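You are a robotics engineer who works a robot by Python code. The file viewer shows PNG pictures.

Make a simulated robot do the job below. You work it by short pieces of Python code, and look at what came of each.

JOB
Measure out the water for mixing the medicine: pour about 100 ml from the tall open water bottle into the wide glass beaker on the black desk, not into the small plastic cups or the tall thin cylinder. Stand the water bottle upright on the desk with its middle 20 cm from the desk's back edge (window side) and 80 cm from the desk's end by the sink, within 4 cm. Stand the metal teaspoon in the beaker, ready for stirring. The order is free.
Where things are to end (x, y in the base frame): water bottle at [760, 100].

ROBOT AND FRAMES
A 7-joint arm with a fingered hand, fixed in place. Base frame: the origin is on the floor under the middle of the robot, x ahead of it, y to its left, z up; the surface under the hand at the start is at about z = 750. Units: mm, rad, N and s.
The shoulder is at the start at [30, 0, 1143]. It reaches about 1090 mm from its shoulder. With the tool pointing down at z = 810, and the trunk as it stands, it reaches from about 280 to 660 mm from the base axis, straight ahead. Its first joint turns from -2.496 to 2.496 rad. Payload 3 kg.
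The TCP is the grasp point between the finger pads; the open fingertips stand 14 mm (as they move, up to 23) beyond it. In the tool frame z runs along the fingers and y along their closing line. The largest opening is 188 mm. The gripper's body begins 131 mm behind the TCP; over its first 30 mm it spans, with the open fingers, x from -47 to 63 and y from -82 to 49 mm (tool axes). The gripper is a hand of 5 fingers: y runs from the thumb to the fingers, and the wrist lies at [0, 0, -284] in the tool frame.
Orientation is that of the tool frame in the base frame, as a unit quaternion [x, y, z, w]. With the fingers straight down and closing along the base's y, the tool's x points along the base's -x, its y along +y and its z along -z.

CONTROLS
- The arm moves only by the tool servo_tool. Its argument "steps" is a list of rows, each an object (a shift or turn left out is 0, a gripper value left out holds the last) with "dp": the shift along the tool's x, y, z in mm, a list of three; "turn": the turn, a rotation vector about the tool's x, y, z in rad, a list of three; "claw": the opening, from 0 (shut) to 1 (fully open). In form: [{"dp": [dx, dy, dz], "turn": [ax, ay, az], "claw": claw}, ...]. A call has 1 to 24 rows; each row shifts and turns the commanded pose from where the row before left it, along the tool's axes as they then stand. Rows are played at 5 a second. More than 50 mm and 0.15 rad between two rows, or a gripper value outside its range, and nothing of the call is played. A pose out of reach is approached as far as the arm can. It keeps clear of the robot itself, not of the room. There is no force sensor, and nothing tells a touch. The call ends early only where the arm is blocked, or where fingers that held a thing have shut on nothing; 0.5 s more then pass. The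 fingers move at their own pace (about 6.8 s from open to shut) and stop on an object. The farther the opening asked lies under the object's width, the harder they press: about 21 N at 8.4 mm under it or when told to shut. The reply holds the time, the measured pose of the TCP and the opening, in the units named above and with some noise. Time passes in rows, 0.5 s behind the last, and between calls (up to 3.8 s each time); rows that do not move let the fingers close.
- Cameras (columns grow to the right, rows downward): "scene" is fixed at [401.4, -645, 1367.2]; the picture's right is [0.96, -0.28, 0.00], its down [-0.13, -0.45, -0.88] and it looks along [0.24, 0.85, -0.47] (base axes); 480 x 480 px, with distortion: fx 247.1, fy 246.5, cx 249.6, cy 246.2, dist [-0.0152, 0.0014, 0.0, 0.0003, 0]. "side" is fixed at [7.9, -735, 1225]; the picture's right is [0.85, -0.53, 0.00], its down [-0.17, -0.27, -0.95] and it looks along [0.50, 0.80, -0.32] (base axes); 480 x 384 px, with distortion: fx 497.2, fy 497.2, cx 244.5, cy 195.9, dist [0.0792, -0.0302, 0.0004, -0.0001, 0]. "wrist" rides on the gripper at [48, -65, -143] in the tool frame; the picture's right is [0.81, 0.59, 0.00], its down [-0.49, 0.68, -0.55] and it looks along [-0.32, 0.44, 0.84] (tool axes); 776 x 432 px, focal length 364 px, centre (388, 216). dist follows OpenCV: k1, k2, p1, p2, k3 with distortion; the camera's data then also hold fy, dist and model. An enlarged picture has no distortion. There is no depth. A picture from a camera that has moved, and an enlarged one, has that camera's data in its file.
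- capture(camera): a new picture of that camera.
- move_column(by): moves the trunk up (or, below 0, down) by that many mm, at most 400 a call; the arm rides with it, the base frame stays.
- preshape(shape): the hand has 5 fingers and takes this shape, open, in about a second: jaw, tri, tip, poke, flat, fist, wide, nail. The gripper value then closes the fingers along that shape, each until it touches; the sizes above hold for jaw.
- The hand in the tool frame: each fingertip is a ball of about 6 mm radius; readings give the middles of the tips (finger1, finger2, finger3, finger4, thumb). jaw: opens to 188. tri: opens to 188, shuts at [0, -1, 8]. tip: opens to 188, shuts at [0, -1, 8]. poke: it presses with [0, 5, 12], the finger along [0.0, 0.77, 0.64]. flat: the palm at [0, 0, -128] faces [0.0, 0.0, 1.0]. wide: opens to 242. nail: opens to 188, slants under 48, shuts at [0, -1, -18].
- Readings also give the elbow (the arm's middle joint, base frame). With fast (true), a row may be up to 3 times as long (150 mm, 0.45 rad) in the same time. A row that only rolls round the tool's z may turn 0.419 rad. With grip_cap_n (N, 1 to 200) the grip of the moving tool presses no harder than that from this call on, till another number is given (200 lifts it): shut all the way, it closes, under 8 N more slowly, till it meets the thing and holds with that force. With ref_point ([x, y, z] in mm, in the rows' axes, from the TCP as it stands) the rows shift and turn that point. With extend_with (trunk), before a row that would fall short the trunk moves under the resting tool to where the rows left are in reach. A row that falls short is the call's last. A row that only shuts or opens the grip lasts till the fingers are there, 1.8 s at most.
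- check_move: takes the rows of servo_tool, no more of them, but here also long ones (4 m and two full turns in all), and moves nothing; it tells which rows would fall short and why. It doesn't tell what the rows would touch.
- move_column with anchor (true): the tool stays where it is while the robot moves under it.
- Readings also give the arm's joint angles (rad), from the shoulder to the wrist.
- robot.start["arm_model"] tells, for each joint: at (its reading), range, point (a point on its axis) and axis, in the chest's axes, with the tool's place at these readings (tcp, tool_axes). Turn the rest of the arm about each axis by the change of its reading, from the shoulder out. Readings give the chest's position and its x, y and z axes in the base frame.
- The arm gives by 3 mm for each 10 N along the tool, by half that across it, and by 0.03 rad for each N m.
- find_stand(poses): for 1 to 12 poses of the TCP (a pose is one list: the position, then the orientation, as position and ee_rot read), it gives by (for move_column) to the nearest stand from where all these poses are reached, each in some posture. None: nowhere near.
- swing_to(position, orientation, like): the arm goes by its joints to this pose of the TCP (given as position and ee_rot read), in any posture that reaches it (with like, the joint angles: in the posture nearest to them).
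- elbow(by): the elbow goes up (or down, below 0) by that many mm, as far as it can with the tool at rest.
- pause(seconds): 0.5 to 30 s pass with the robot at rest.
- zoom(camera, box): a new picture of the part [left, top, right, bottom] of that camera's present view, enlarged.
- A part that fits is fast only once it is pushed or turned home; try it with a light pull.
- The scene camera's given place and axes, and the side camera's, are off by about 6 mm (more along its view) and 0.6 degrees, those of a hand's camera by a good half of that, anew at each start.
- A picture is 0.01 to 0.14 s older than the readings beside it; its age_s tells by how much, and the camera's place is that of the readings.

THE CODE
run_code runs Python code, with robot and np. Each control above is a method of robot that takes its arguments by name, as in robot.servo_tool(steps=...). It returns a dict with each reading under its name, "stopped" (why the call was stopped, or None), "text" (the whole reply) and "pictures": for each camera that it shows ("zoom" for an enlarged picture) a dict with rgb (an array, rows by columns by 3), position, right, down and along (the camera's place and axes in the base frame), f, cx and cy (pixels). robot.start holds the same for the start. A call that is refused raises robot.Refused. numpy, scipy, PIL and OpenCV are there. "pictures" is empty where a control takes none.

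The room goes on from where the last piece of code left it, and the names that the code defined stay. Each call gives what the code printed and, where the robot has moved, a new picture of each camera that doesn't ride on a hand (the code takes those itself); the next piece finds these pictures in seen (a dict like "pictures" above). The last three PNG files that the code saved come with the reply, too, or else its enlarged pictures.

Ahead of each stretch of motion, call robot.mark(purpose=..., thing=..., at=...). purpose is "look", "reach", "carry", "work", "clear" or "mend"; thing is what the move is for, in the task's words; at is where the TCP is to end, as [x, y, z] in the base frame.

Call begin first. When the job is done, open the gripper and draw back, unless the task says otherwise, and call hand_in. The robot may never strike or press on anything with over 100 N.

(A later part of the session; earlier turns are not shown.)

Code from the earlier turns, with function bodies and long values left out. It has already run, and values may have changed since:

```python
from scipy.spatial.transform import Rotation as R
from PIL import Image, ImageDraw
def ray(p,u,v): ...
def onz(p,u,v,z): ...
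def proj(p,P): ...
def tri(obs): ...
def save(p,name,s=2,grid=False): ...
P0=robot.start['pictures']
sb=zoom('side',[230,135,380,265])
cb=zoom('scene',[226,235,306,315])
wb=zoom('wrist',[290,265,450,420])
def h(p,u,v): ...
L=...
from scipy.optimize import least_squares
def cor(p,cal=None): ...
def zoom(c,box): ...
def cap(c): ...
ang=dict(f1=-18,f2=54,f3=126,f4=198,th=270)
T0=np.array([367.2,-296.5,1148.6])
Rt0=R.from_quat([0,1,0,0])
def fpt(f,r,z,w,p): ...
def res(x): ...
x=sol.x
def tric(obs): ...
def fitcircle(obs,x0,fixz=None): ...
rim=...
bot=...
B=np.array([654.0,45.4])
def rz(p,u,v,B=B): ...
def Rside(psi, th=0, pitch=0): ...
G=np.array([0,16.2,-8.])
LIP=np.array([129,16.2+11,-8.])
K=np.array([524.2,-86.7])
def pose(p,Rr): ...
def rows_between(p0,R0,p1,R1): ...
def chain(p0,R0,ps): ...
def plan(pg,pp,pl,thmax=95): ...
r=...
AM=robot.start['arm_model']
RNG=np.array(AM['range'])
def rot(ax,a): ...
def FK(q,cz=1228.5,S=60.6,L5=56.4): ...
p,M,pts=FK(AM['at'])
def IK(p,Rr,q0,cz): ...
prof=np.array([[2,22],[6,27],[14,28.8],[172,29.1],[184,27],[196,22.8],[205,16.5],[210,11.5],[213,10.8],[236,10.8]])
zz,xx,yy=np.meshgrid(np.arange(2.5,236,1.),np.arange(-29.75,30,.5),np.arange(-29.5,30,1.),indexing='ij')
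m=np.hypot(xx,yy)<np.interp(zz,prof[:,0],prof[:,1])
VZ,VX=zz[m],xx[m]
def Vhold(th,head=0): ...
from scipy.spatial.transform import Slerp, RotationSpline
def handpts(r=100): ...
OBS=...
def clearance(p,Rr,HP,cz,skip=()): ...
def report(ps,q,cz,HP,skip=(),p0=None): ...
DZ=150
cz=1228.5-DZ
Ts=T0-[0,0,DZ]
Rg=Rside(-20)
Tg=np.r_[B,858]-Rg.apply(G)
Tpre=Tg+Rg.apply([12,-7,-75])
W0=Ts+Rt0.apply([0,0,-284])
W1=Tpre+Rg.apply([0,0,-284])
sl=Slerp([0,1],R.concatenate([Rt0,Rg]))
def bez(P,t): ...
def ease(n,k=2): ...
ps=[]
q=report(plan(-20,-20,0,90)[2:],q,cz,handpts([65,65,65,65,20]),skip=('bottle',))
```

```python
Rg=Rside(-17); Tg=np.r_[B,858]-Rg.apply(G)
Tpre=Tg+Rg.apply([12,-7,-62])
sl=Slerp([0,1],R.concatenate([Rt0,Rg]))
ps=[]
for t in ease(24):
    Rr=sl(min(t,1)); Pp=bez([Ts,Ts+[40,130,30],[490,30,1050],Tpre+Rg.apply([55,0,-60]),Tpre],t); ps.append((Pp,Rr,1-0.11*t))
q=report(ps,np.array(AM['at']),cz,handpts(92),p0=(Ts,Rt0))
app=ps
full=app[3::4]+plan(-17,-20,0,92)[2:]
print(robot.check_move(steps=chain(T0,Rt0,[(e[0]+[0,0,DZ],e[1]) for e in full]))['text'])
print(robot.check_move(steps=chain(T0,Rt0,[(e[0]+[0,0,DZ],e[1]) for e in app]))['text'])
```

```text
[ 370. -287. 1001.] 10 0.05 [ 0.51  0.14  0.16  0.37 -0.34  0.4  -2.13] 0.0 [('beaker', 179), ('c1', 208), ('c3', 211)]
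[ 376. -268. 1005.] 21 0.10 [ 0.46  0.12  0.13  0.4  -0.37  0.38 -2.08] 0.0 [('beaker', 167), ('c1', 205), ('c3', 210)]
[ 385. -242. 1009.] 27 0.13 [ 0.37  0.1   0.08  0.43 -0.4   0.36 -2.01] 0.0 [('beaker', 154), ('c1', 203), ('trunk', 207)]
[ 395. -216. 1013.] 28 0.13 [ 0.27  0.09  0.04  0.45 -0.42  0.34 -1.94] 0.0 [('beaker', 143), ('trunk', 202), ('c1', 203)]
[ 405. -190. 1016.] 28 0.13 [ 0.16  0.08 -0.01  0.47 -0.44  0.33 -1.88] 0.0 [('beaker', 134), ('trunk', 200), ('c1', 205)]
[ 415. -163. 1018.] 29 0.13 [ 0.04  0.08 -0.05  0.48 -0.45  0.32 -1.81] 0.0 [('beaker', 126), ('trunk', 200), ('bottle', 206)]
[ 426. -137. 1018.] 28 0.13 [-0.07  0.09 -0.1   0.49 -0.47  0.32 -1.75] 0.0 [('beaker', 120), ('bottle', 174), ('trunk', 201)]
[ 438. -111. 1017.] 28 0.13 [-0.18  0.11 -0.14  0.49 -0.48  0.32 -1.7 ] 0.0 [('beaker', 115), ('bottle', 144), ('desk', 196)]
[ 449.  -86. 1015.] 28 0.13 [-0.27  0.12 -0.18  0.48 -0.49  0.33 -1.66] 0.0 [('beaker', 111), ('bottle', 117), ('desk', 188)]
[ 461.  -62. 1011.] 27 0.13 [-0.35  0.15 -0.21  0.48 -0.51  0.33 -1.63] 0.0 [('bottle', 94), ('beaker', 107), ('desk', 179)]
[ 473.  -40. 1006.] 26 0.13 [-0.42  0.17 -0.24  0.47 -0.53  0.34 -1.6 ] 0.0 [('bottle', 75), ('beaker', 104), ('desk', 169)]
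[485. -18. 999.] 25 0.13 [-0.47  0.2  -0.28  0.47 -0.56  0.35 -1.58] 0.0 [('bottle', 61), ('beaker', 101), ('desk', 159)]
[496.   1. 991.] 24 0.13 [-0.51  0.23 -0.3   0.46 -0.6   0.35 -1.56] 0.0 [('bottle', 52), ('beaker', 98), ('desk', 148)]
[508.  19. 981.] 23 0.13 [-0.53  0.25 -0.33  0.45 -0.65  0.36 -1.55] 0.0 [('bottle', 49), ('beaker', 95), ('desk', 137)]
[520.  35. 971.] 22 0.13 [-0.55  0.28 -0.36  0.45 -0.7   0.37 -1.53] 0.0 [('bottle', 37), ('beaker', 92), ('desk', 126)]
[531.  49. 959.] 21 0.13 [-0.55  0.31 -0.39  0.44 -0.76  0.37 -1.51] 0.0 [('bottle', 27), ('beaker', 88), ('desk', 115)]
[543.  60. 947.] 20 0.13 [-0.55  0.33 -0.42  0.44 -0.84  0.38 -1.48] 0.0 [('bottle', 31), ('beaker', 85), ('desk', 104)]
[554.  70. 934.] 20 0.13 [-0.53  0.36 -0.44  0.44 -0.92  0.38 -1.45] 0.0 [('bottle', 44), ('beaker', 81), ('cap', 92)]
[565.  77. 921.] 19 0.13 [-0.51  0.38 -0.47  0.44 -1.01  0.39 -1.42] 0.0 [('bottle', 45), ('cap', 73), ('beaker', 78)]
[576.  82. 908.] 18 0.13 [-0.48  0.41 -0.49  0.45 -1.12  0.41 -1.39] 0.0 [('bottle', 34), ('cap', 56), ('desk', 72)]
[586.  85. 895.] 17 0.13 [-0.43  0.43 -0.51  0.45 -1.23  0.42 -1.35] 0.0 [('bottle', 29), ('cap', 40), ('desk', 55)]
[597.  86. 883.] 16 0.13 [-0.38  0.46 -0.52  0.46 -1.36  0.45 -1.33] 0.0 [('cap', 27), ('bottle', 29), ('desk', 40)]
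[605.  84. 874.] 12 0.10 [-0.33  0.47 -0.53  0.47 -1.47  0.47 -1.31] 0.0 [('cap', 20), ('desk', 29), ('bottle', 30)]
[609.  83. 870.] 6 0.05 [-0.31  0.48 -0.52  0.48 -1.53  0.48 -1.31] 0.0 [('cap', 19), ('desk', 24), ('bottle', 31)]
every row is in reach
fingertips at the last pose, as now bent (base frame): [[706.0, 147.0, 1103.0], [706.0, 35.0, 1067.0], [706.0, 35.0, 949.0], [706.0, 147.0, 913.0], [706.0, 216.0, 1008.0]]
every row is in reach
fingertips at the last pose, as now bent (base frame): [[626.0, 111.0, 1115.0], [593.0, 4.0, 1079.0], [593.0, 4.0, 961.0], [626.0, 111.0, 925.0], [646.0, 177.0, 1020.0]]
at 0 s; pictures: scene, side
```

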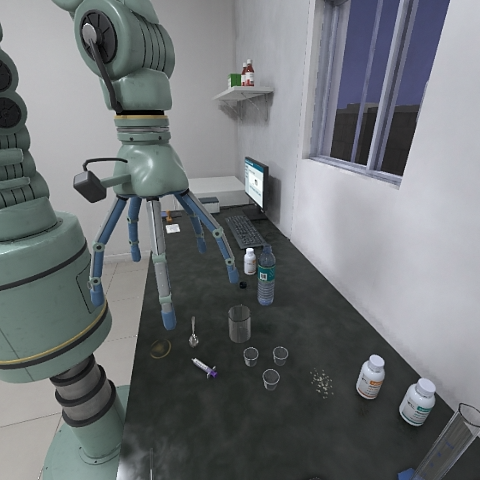

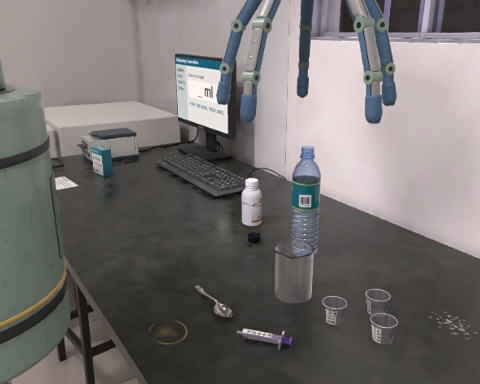

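```python
LOG=[]
def upd(r):
    global ST,Pm,Rm,Q,CZ
    ST=r; Pm=np.array(r['position']); Rm=R.from_quat(r['ee_rot']); Q=np.array(r['joint angles']); CZ=r['chest position'][2]; LOG.append(r)
    print('t',r['clock'],'stopped',r['stopped'],'pos',Pm,'w',r['width'],'q',Q,'\n tips',r['fingertips'])
    return r
def mark(pu,th,at): robot.mark(purpose=pu,thing=th,at=[float(round(a)) for a in at])
mark('reach','water bottle',Tg)
r=upd(robot.move_column(by=-150)); print(r['text'])
w1=cap('wrist'); save(w1,'a.png')
uv=proj(cor(w1),[[387,34,755],[377,-105,764]]); print(uv)
c_=uv.mean(0); w1s=zoom('wrist',[c_[0]-100,c_[1]-56,c_[0]+100,c_[1]+56]); save(w1s,'b.png')
print(proj(cor(w1s),[[386.9,34.4,754.7],[377.4,-105.6,764.2],[381,-58.2,765.8]])*2)
```

```text
t 2.5 stopped None pos [ 367.4 -296.4  998.5] w 188.0 q [ 0.534  0.15   0.171  0.36  -0.323  0.415 -2.152] 
 tips [[95.5, -30.9, 7.6], [59.3, 81.4, 6.8], [-58.7, 80.4, 7.3], [-94.8, -30.8, 8.3], [-0.6, -100.0, 8.1]]
clock: 2.5
position: [367.4, -296.4, 998.5]
ee_rot: [0.0, 1.0, 0.001, 0.0]
width: 188.0
shape: jaw
fingertips: [[95.5, -30.9, 7.6], [59.3, 81.4, 6.8], [-58.7, 80.4, 7.3], [-94.8, -30.8, 8.3], [-0.6, -100.0, 8.1]]
joint angles: [0.534, 0.15, 0.171, 0.36, -0.323, 0.415, -2.152]
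elbow: [218.3, -195.3, 1419.5]
trunk travel left (down, up): [-102.0, 388.0]
chest position: [0.1, -1.1, 1078.7]
chest axes: [[1.0, 0.0, 0.0], [0.0, 1.0, 0.0], [0.0, 0.0, 1.0]]
[[511.291 277.416]
 [471.482 210.275]]
[[930.587 691.384]
 [618.648 172.759]
 [739.678 384.822]]
at 2 s; pictures: scene, side, a.png, b.png
```

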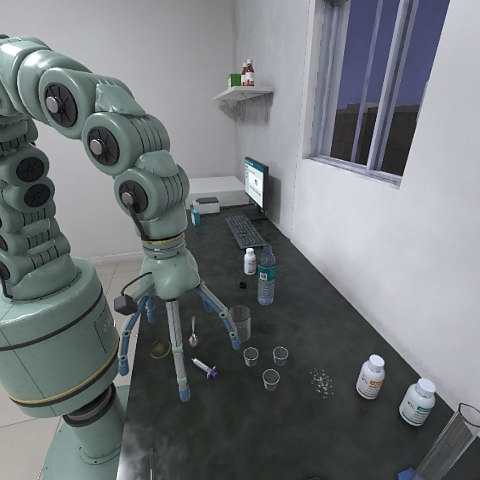

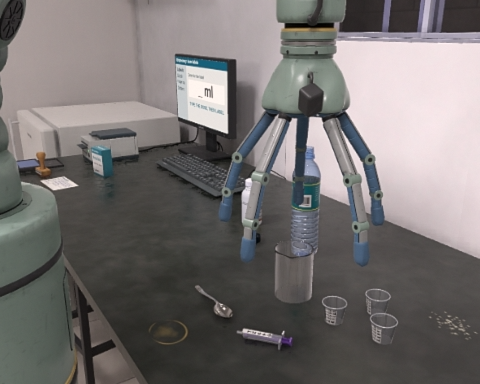

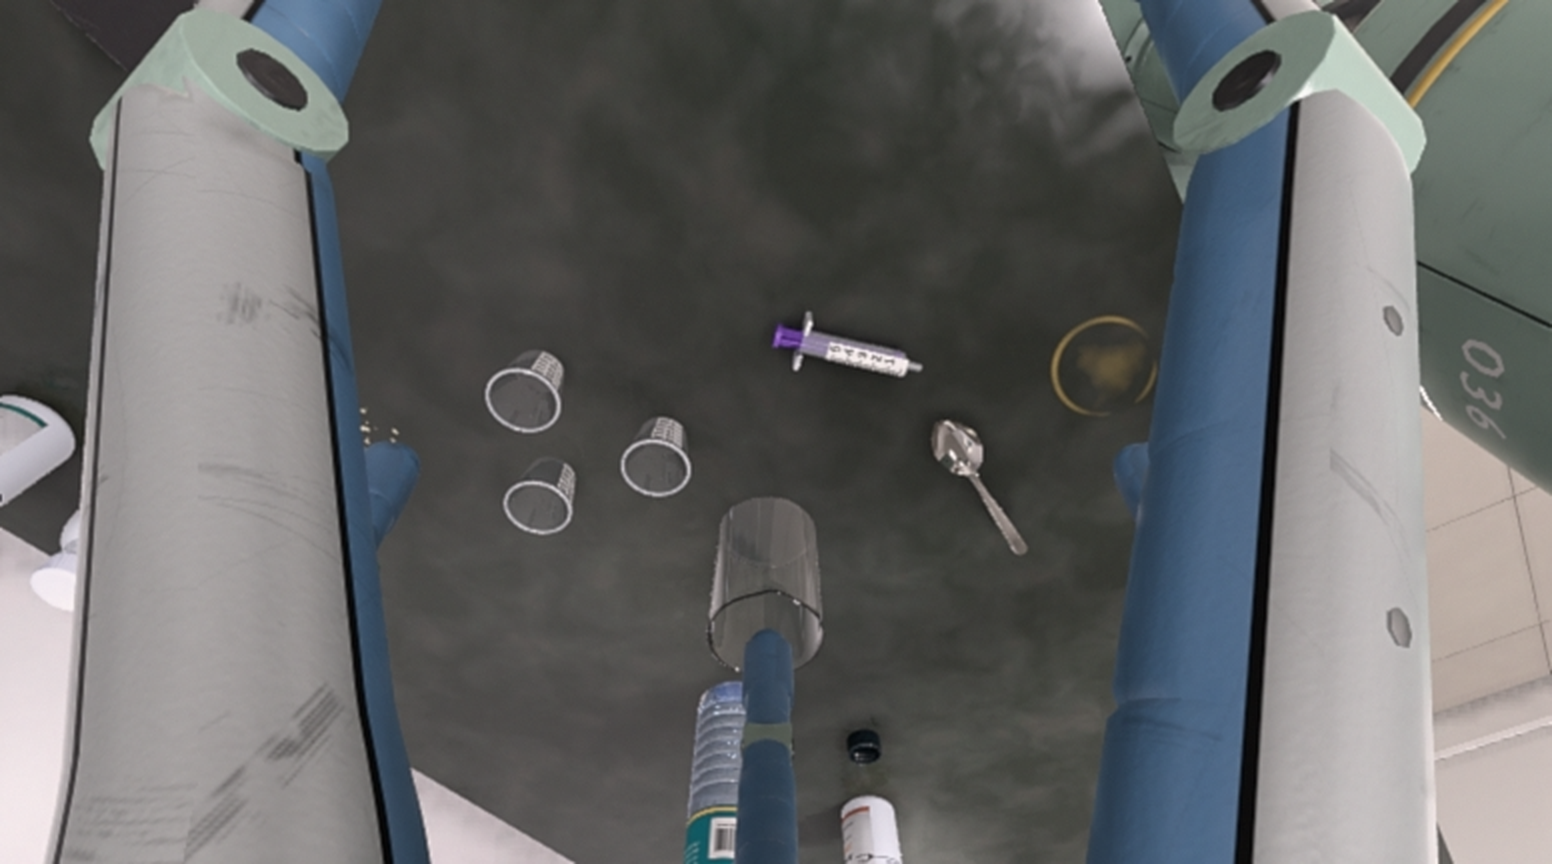

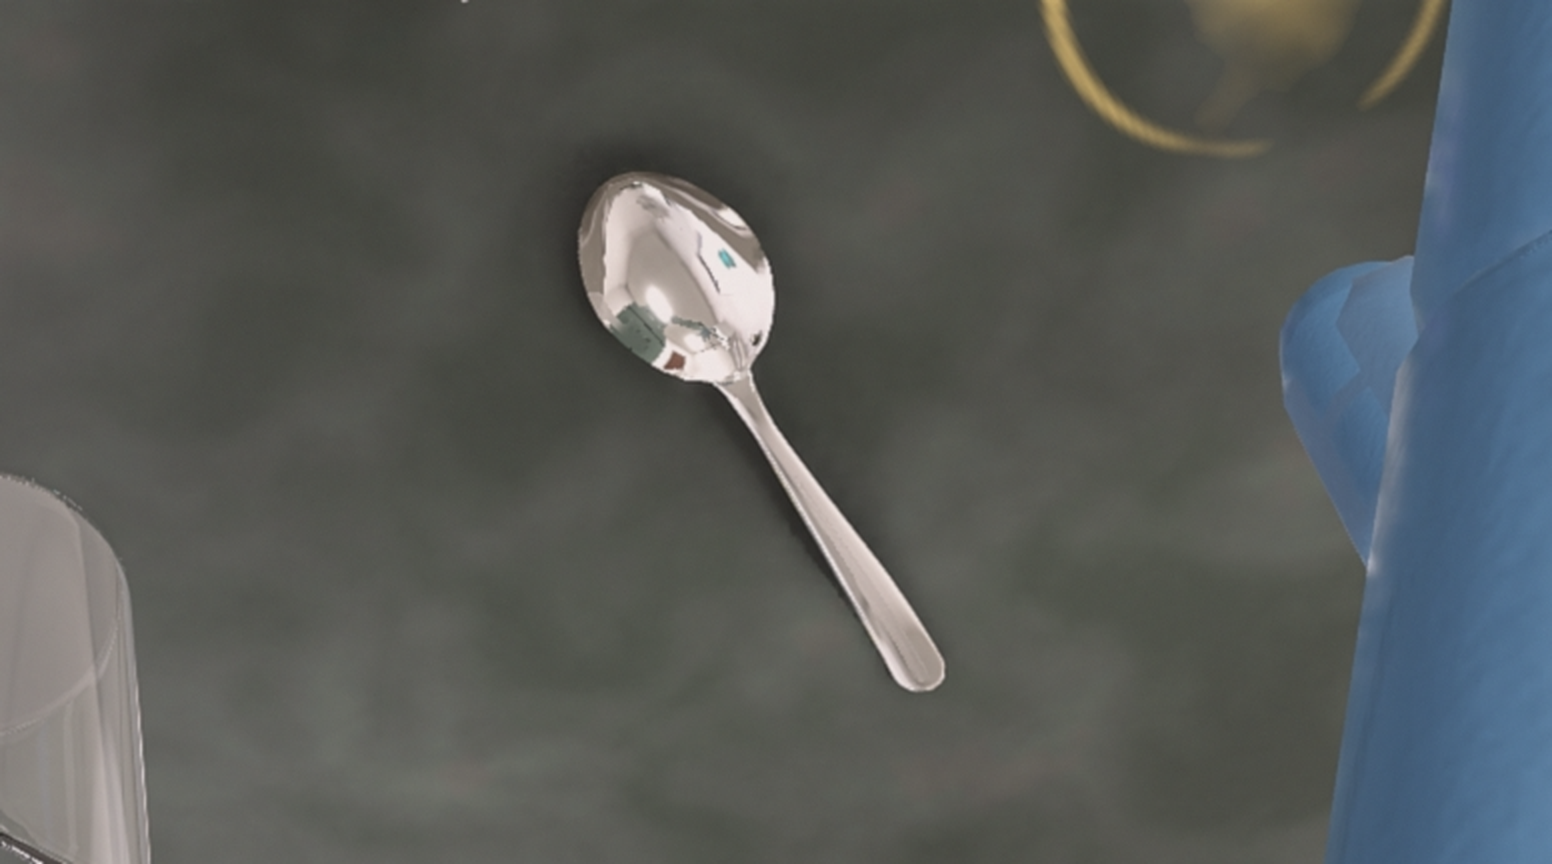

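```python
PC,RC=np.array([367.3,-296.45,998.6]),R.from_quat([0,1,0,0])
def go(ps,check=True,**kw):
    global PC,RC
    rows=chain(PC,RC,ps)
    if check:
        c=robot.check_move(steps=rows)
        if 'every row is in reach' not in c['text']: print('NOT PLAYED',c['text']); return None
    r=upd(robot.servo_tool(steps=rows,**kw))
    PC,RC=np.array(ps[-1][0],float),ps[-1][1]
    print(' err',Pm-PC,np.degrees((Rm*RC.inv()).as_rotvec()))
    if r['stopped']: print(r['text'])
    return r
r=go(app)
w2=cap('wrist')
def overlay(p,P,name,s=2,col=(255,0,0)):
    im=Image.fromarray(p['rgb']).resize((int(p['rgb'].shape[1]*s),int(p['rgb'].shape[0]*s)),Image.LANCZOS); d=ImageDraw.Draw(im)
    for u,v in proj(cor(p),P)*s: d.ellipse([u-1,v-1,u+1,v+1],fill=col)
    im.save(name)
def circ(c,r_,z,n=48): a=np.linspace(0,2*np.pi,n,endpoint=False); return np.c_[c[0]+r_*np.cos(a),c[1]+r_*np.sin(a),np.full(n,z)]
overlay(w2,np.vstack([circ(B,29.7,z) for z in (770,857,915)]+[circ(B,12.7,987)]),'a.png')
save(zoom('side',[130,130,380,330]),'b.png')
```

```text
t 7.6 stopped None pos [610.3  84.6 869.1] w 167.2 q [-0.304  0.48  -0.52   0.475 -1.536  0.482 -1.312] 
 tips [[84.9, -28.1, 8.1], [52.7, 72.4, 8.1], [-52.6, 73.0, 8.9], [-85.5, -28.8, 8.4], [-0.6, -90.6, 7.6]]
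 err [ 1.157  1.226 -0.9  ] [ 0.044 -0.252  0.007]
at 8 s; pictures: scene, side, a.png, b.png
```

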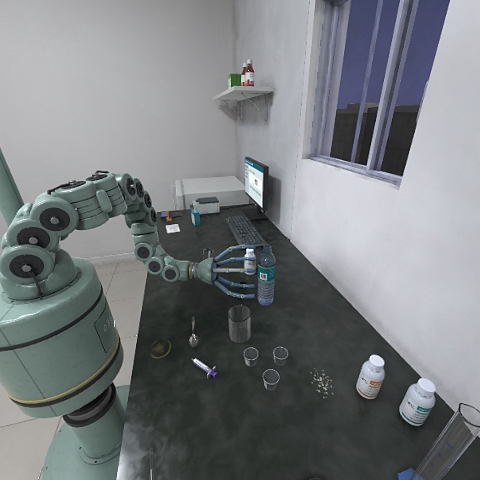

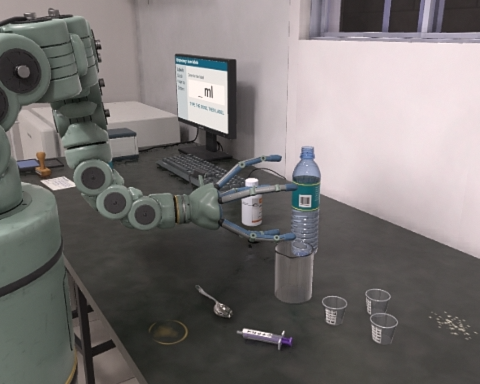

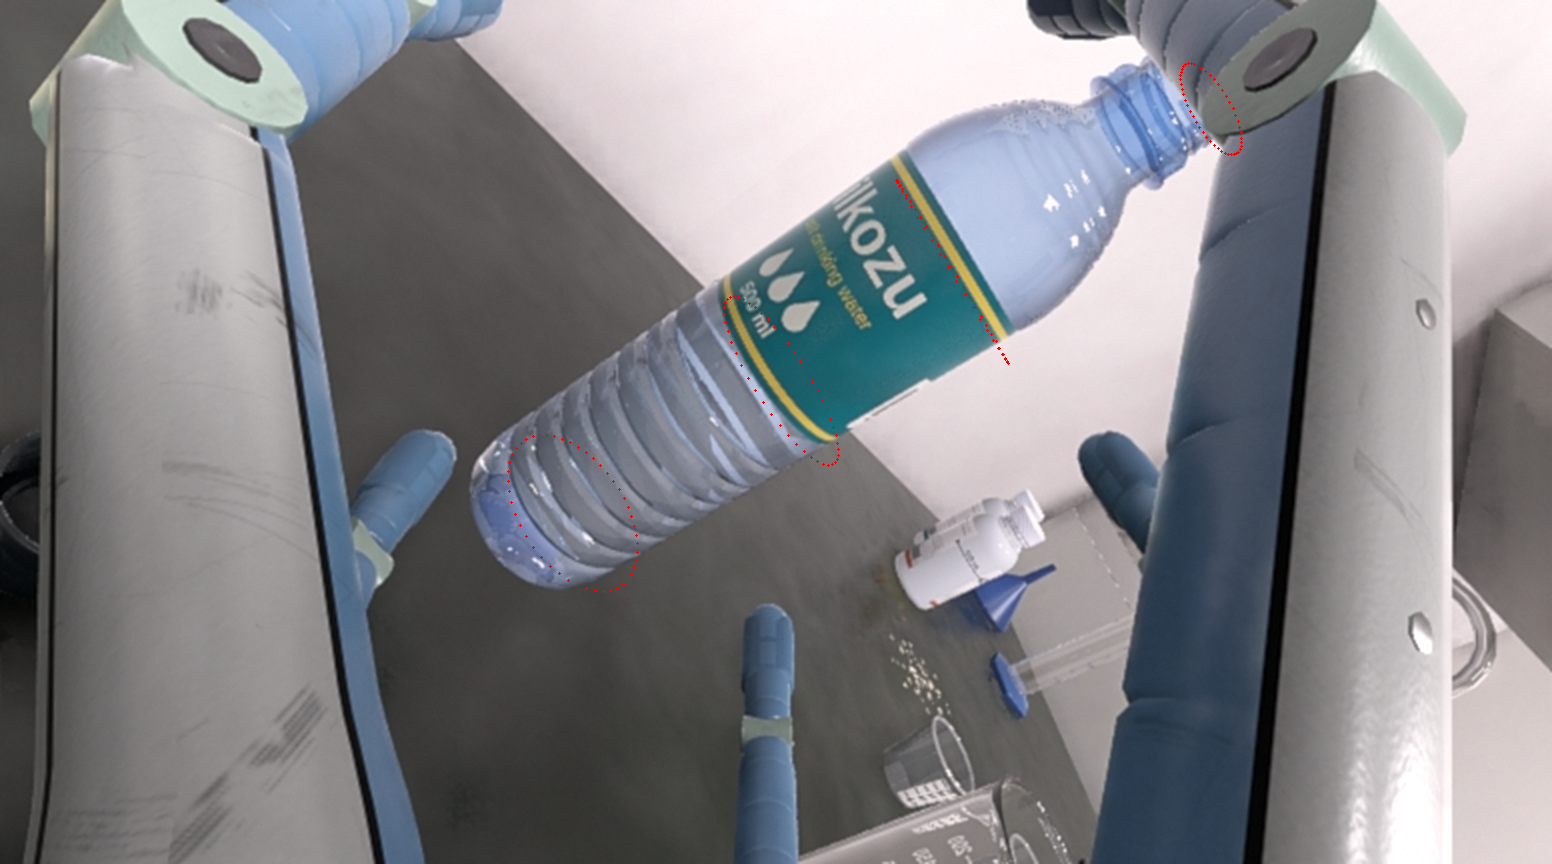

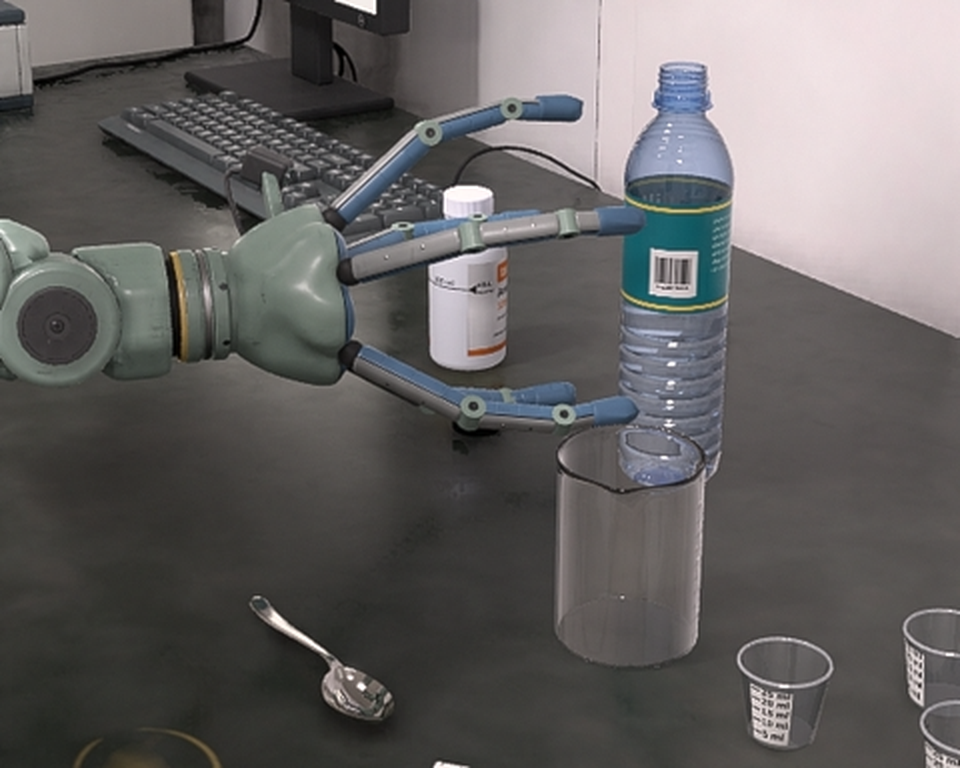

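```python
P2,R2=Pm.copy(),Rm
def tipsw(): return Rm.apply(np.array(ST['fingertips']))+Pm
s2=zoom('side',[205,135,345,247]); c2=zoom('scene',[200,232,282,314])
overlay(s2,tipsw(),'a.png',3); overlay(c2,tipsw(),'b.png',3); overlay(w2,tipsw(),'c.png',2)
print(proj(cor(s2),tipsw())*3,proj(cor(c2),tipsw())*3,proj(cor(w2),tipsw())*2,proj(w2,tipsw())*2)
print(Rm.inv().apply(w2['position']-Pm), Rt0.inv().apply(P0['wrist']['position']-T0))
```

```text
[[ 750.309  243.786]
 [ 914.974  533.327]
 [ 904.607 1037.256]
 [ 736.344  996.581]
 [ 651.972  544.921]] [[ 942.105  263.2  ]
 [ 938.111  666.217]
 [ 941.358 1115.021]
 [ 942.041  939.011]
 [ 941.074  468.758]] [[1060.162   14.229]
 [1103.792  468.648]
 [ 769.98   633.742]
 [ 428.238  464.356]
 [ 464.464    9.483]] [[1061.656   25.538]
 [1106.127  469.71 ]
 [ 776.724  633.595]
 [ 441.149  467.026]
 [ 480.311   23.307]]
[  48.638  -67.307 -143.943] [  47.3  -64.5 -143.2]
at 8 s; pictures: a.png, b.png, c.png
```

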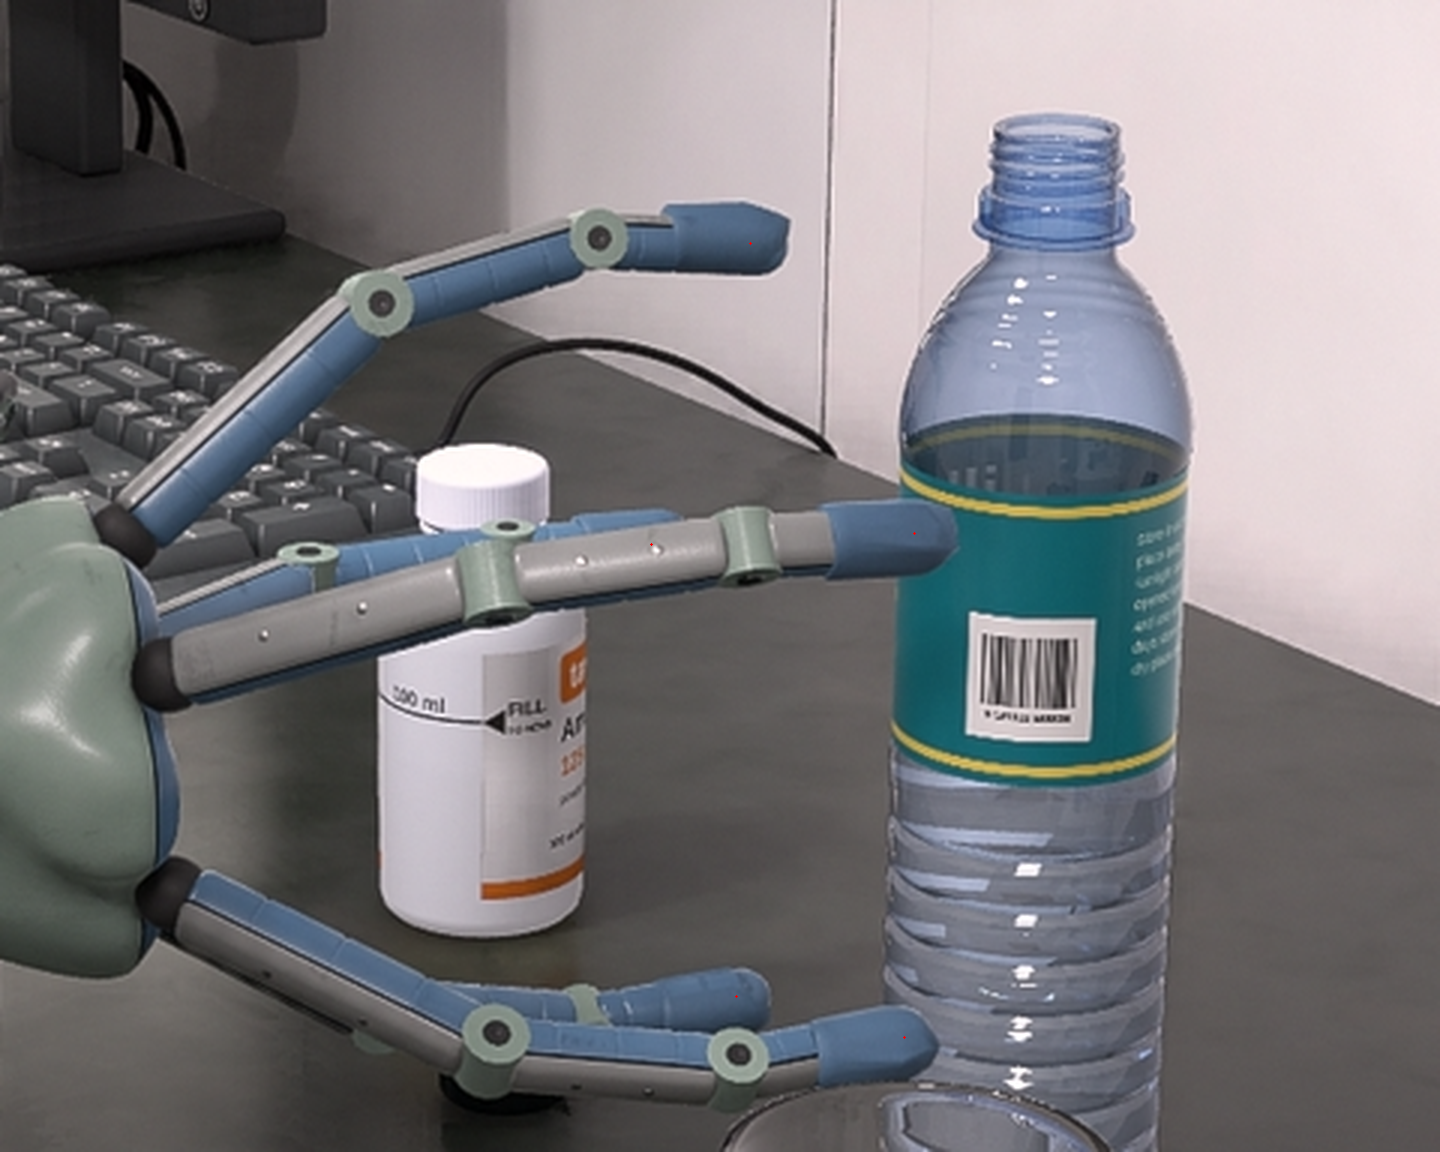

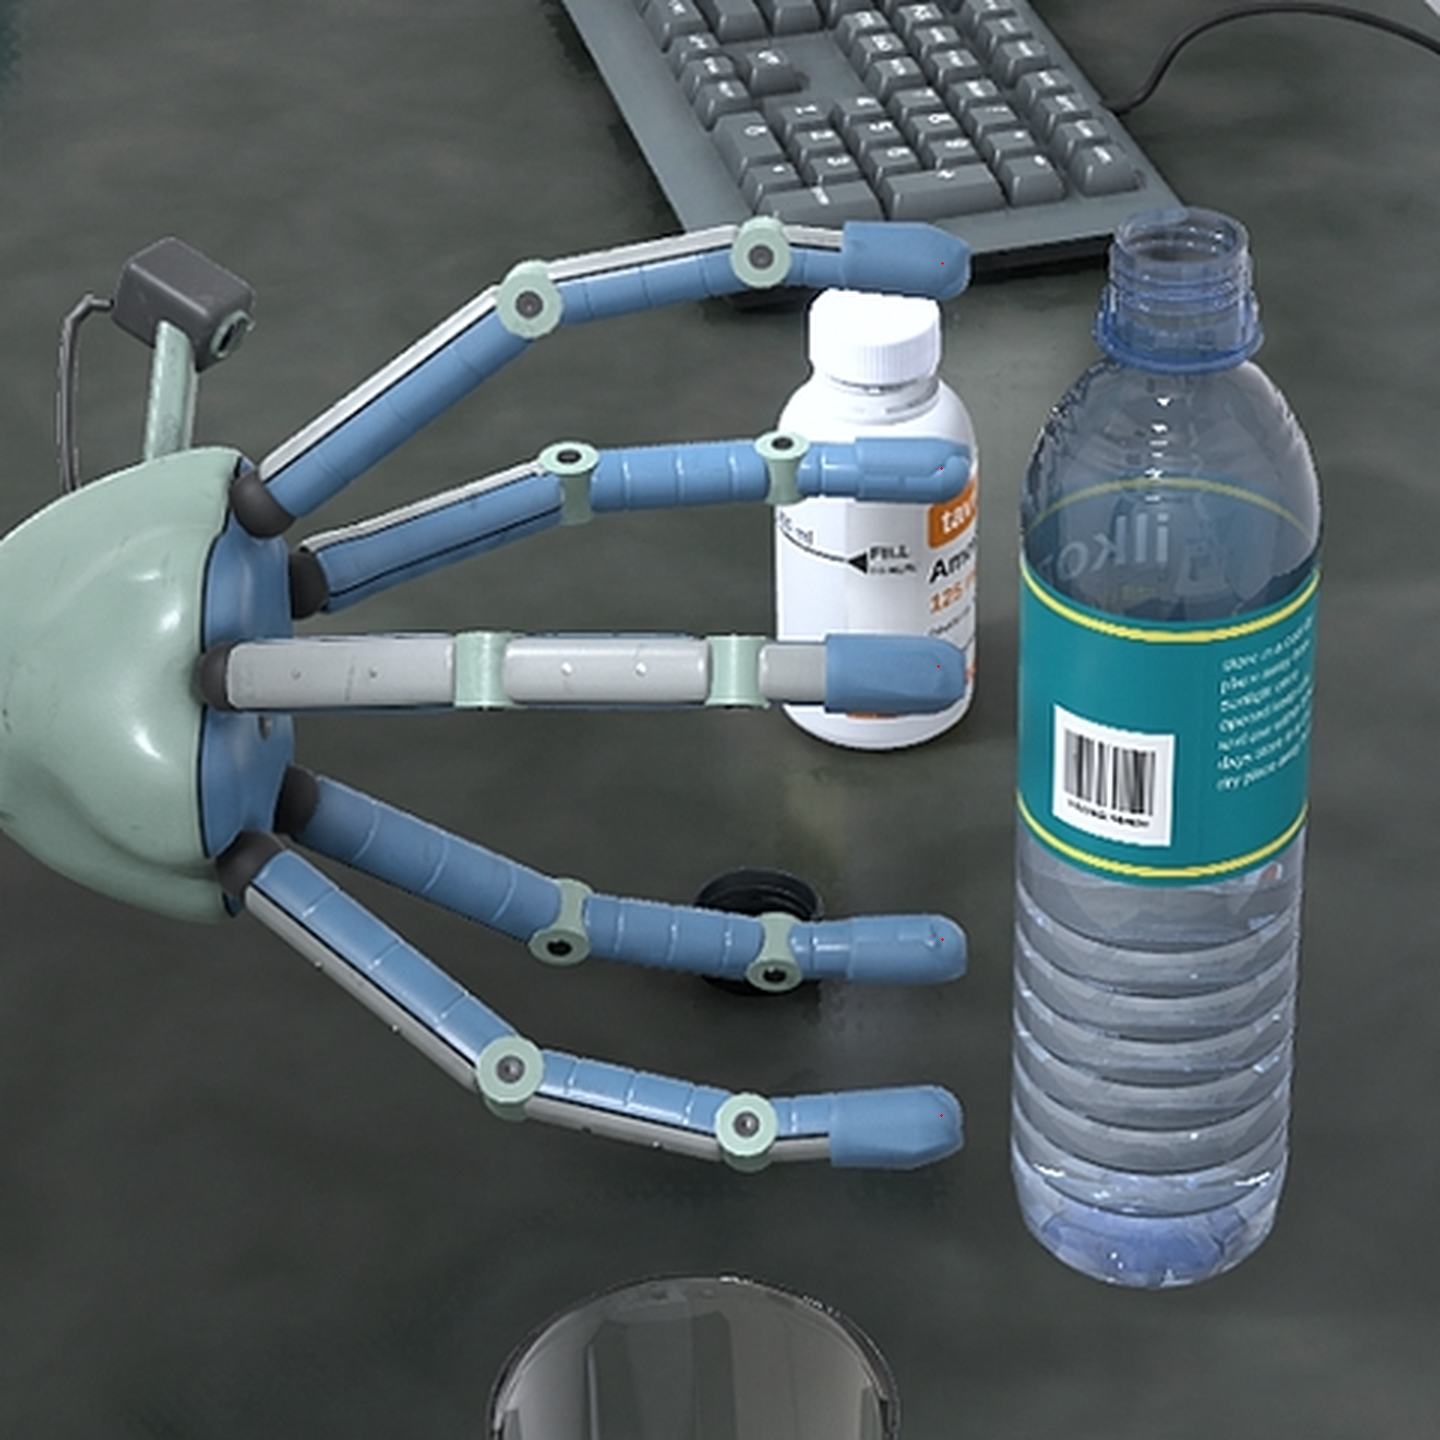

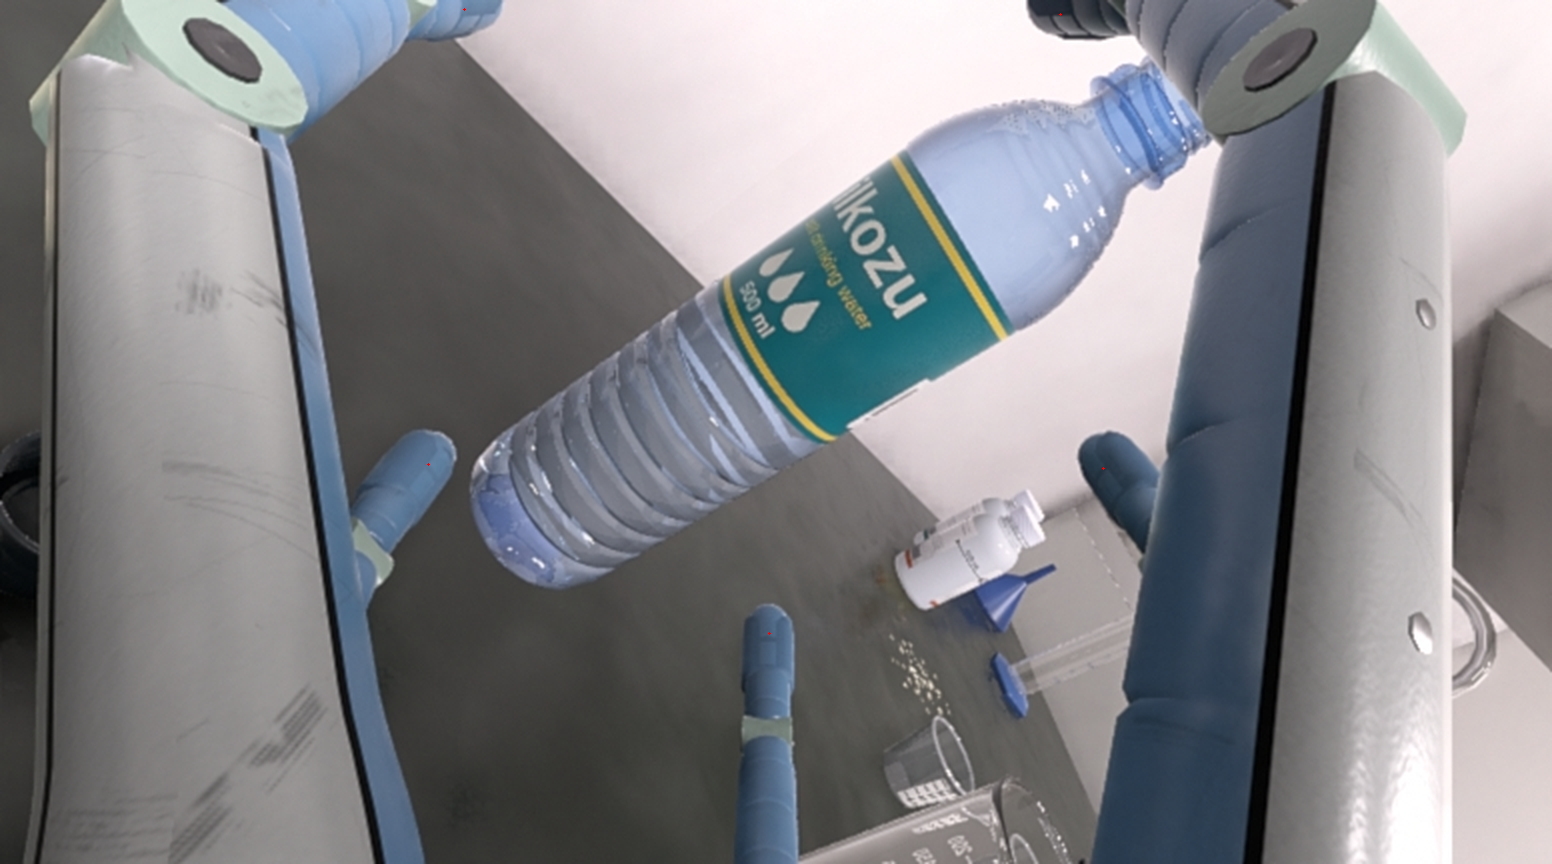

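```python
def camM(p):
    M=np.c_[p['right'],p['down'],p['along']]; U,_,V=np.linalg.svd(M); return U@V
a_=np.radians(-54)
CAMP=np.array([47.5,-64.8,-143.2]); CAMR=Rt0.inv().as_matrix()@camM(P0['wrist'])
def toolpose(p):
    Rr=R.from_matrix(camM(p)@CAMR.T); return p['position']-Rr.apply(CAMP),Rr
for p in (P0['wrist'],wb,w1,w1s,w2,cap('wrist'),cap('wrist')):
    a,b=toolpose(p); print(a,b.as_quat())
print(PC,RC.as_quat(),P2,R2.as_quat(),ST['chest position'],ST['chest axes'])
P2,R2=toolpose(w2)
L['spoon_end'].append(h(w1s,930,690)); L['spoon_neck'].append(h(w1s,736,381))
L['syr_tip'].append(h(w1,922,368)); L['syr_pl'].append(h(w1,776,336)); L['ring'].append(h(w1,1106,365));L['cap'].append(h(w1,863,752));L['spout'].append(h(w1,772,591))
names=[n for n in L if n!='spoon_tip']
tip2=[(s2,'f1',752/3,240/3),(s2,'f2',920/3,533/3),(s2,'f3',905/3,1040/3),(s2,'f4',738/3,999/3),(c2,'f1',941/3,265/3),(c2,'f2',938/3,673/3),(c2,'f3',935/3,1119/3),(c2,'f4',938/3,946/3),(c2,'th',941/3,470/3),(w2,'f2',1106/2,460/2),(w2,'f3',769/2,626/2),(w2,'f4',428/2,457/2)]
k12=[(s2,'f1',381/3,302/3),(s2,'f3',495/3,1032/3),(s2,'f2',506/3,526/3),(s2,'th',309/3,551/3),(c2,'f1',528/3,304/3),(c2,'f3',511/3,1069/3),(c2,'f4',559/3,947/3),(c2,'th',569/3,457/3)]
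k22=[(s2,'f1',599/3,238/3),(s2,'f3',738/3,1054/3),(c2,'f1',761/3,257/3),(c2,'f3',746/3,1124/3),(c2,'f4',773/3,975/3),(c2,'th',781/3,443/3)]
sil=[h(w2,905,152),h(w2,722,278),h(w2,1014,332),h(w2,838,436),h(w2,512,425),h(w2,640,553),h(sb,407,270),h(sb,575,275),h(sb,401,430),h(sb,567,430),h(sb,397,600),h(sb,559,600),h(cb,385,370),h(cb,589,370),h(cb,383,500),h(cb,583,510),h(cb,379,740),h(cb,571,740),h(wb,676,345),h(wb,660,500),h(wb,860,180),h(wb,691,180)]
def fpt2(f,r,z,w,p,T,Rr):
    a=np.radians(ang[f]); c=T+Rr.apply([r*np.cos(a),r*np.sin(a),z]); t=Rr.apply([-np.sin(a),np.cos(a),0])
    return c+t*w*np.sign(t@(p['position']-c))
def res2(x):
    n=24+3*len(names); r=list(res(x[:n])); e=x[n:]
    cal={c:x[6*i:6*i+6] for i,c in enumerate(('side','scene','wrist'))}
    for ob,(rr,zz,ww),sg in ((tip2,(90,8.2,0),.8),(k12,(e[0],e[1],x[20]),.4),(k22,(e[2],e[3],x[23]),.4)):
        for p,f,u,v in ob:
            o,d=ray(cor(p,cal),u,v); r+=list(np.cross(fpt2(f,rr,zz,ww,p,P2,R2)-o,d)/sg)
    for p,u,v in sil:
        o,d=ray(cor(p,cal),u,v); dd=d[:2]/np.linalg.norm(d[:2]); v_=e[4:6]-o[:2]; r.append((abs(dd[0]*v_[1]-dd[1]*v_[0])-e[6])/.4)
    return np.array(r)
x0=np.r_[x[:24],np.concatenate([tric(L[n])[0] for n in names]),77,-72,90,-28,654,45,29.7]
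sol=least_squares(res2,x0,x_scale='jac'); x=sol.x
print(sol.cost,len(sol.fun)); print(x[:18].reshape(3,6)*[1,1,1,57.3,57.3,57.3]); print(x[18:24],x[-7:]); print(sol.fun[-len(sil):]*.4)
CAL={c:x[6*i:6*i+6] for i,c in enumerate(('side','scene','wrist'))}
for n in L: print(n,*tric(L[n]))
print(fitcircle(rim,[520,-82,845,36])[0],fitcircle(bot,[520,-82,752,35])[0])
```

```text
[ 367.4 -296.2 1148.6] [0. 1. 0. 0.]
[ 367.4 -296.2 1148.6] [0. 1. 0. 0.]
[ 368.278 -295.137  998.988] [-0.  1.  0. -0.]
[ 368.278 -295.137  998.988] [-0.  1.  0. -0.]
[610.245  87.012 870.505] [ 0.697 -0.105  0.701  0.105]
[610.245  87.012 870.505] [ 0.697 -0.105  0.701  0.105]
[610.245  87.012 870.505] [ 0.697 -0.105  0.701  0.105]
[609.143  83.374 870.   ] [-0.699  0.105 -0.699 -0.105] [610.3  84.6 869.1] [ 0.698 -0.105  0.701  0.104] [0.1, -1.1, 1078.5] [[1.0, 0.0, 0.0], [0.0, 1.0, 0.0], [0.0, 0.0, 1.0]]
689.2875665764487 320
[[ 6.61   3.669  5.939 -0.012 -0.093 -0.158]
 [-2.168  1.608  6.236  0.894 -0.324 -0.208]
 [ 0.61   0.3    2.084 -0.421  0.327 -0.27 ]]
[ 80.284 -72.398   4.417  95.743 -27.215   5.784] [ 83.806 -74.795  92.827 -27.826 656.403  50.379  29.575]
[-0.915 -0.25  -0.815 -0.423  0.056  0.112  0.364 -0.021  0.553  0.073
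 -0.116  0.463  0.311 -0.265  0.162  0.29  -0.035  0.605 -0.282 -0.122
  0.031  0.225]
spoon_end [387.954  41.971 749.879] [0.8, 0.4, 0.3, 0.7]
spoon_tip [ 378.699 -100.772  759.955] [2.7, 0.6, 2.4]
spoon_neck [382.254 -52.657 761.427] [0.2, 0.4, 0.3, 0.2]
syr_tip [ 371.353 -137.282  754.885] [1.1, 0.9, 0.4, 0.6]
syr_pl [ 429.594 -205.798  754.968] [0.6, 0.5, 0.3, 0.7]
spout [ 499.922 -109.677  842.013] [1.5, 0.3, 0.6, 1.2]
cap [599.05  163.531 763.454] [0.5, 1.3, 0.3, 0.9]
medtop [656.021 264.206 862.628] [0.7, 0.6, 0.2]
barcodeTL [629.63   40.033 892.348] [0.5, 0.5]
barcodeTR [649.385  24.403 892.371] [0.5, 0.5, 0.3]
barcodeBR [648.473  22.928 866.842] [0.4, 0.5, 0.3]
mouth [657.534  53.653 985.728] [0.3, 0.3]
ring [281.286 -68.975 747.417] [1.2, 0.5, 1.4, 1.6]
[526.758 -81.294 842.428  35.538] [527.347 -79.568 747.987  34.682]
at 8 s; pictures: none, as the robot has not moved
```

```python
k12=[o for o in k12 if not(o[0] is s2 and o[1]=='f2')]
def res2(x):
    n=24+3*len(names); r=list(res(x[:n])); e=x[n:]
    cal={c:x[6*i:6*i+6] for i,c in enumerate(('side','scene','wrist'))}
    dT=e[7:10]; r+=list(dT/1.2)
    def cc(p):
        q=cor(p,cal)
        if p is w2: q['position']=q['position']+dT
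        return q
    for ob,(rr,zz,ww),sg in ((tip2,(90,8.2,0),.8),(k12,(e[0],e[1],x[20]),.4),(k22,(e[2],e[3],x[23]),.4)):
        for p,f,u,v in ob:
            o,d=ray(cc(p),u,v); r+=list(np.cross(fpt2(f,rr,zz,ww,p,P2+dT,R2)-o,d)/sg)
    for p,u,v in sil:
        o,d=ray(cc(p),u,v); dd=d[:2]/np.linalg.norm(d[:2]); v_=e[4:6]-o[:2]; r.append((abs(dd[0]*v_[1]-dd[1]*v_[0])-e[6])/.4)
    return np.array(r)
sol=least_squares(res2,np.r_[x0,0,0,0],x_scale='jac',loss='soft_l1'); x=sol.x
print(sol.cost,len(sol.fun)); print(x[:18].reshape(3,6)*[1,1,1,57.3,57.3,57.3]); print(x[18:24],x[-10:]); print(sol.fun[-len(sil):]*.4)
print([(i,round(v,1)) for i,v in enumerate(sol.fun) if abs(v)>2])
CAL={c:x[6*i:6*i+6] for i,c in enumerate(('side','scene','wrist'))}
for n in L: print(n,*tric(L[n]))
print(fitcircle(rim,[520,-82,845,36])[0],fitcircle(bot,[520,-82,752,35])[0])
```

```text
46.08550951070116 320
[[ 6.31   0.551  7.924 -0.166 -0.042 -0.045]
 [-2.624  0.305  6.962  0.685 -0.332 -0.135]
 [ 0.846  0.974  1.983 -0.203  0.289 -0.247]]
[ 79.818 -73.377   7.015  95.284 -27.942   6.152] [ 82.579 -75.132  92.591 -28.092 655.147  48.432  29.546  -0.911  -2.353
  -1.09 ]
[-1.004 -0.268 -0.755 -0.456  0.142 -0.048  0.068  0.084  0.335  0.112
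 -0.245  0.426  0.386 -0.423  0.286  0.094  0.183  0.344 -0.234 -0.119
 -0.113  0.327]
[(66, np.float64(-3.7)), (68, np.float64(3.1)), (146, np.float64(2.6)), (298, np.float64(-2.5))]
spoon_end [386.808  37.625 752.745] [0.1, 0.3, 0.1, 0.4]
spoon_tip [ 377.538 -103.767  762.848] [2.2, 0.2, 2.4]
spoon_neck [381.137 -56.091 764.293] [0.7, 0.4, 0.2, 0.2]
syr_tip [ 370.27  -139.967  757.825] [0.4, 0.2, 0.3, 0.5]
syr_pl [ 428.147 -207.942  757.723] [0.1, 0.5, 0.3, 0.8]
spout [ 498.242 -112.346  843.961] [1.8, 0.7, 0.6, 1.0]
cap [596.507 158.201 765.385] [0.6, 0.8, 0.1, 1.2]
medtop [653.219 257.933 863.902] [0.2, 0.1, 0.3]
barcodeTL [627.258  35.863 893.723] [0.0, 0.0]
barcodeTR [647.026  20.794 893.503] [0.2, 0.2, 0.2]
barcodeBR [646.06   19.259 868.135] [0.0, 0.1, 0.2]
mouth [655.193  49.522 986.437] [0.1, 0.1]
ring [280.832 -72.188 750.57 ] [1.1, 0.6, 0.8, 1.3]
[524.779 -84.573 844.737  35.206] [525.525 -82.723 751.291  35.162]
at 8 s; pictures: none, as the robot has not moved
```

```python
B=np.array([655.0,47.6]); K=np.array([524.9,-84.2])
OBS.update(beaker=(K[0],K[1],40,846),bottle=(655,48.4,30,987),med=(653,258,24,865),cap=(596.5,158,15,767))
Tg=np.r_[B,855]-Rg.apply(G)
Tn=Tg+Rg.apply([0,-2.8,0])
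ps=[(bez([Tpre,Tg+Rg.apply([4,-7,-20]),Tn],t),Rg,0.89-(0.89-0.745)*(i+1)/7) for i,t in enumerate(ease(7))]
r=go(ps)
w3=cap('wrist'); print(toolpose(w3)[0]-PC)
def bottlepts(Bc): return np.vstack([circ(Bc,29.6,z) for z in (770,856,919)]+[circ(Bc,12.7,986)])
overlay(w3,bottlepts([655.1,48.4]),'a.png'); save(zoom('side',[225,135,365,247]),'b.png'); save(zoom('scene',[215,232,297,314]),'c.png')
```

```text
t 9.3 stopped None pos [668.6  63.  854.3] w 140.9 q [-0.091  0.501 -0.468  0.428 -1.819  0.513 -1.464] 
 tips [[72.2, -22.7, 8.2], [43.7, 59.9, 8.6], [-44.0, 61.1, 7.6], [-71.6, -23.4, 8.5], [0.6, -75.5, 5.9]]
 err [ 0.394 -0.431 -0.7  ] [-0.012 -0.08  -0.234]
[ 1.364  1.596 -0.285]
at 9 s; pictures: scene, side, a.png, b.png, c.png
```

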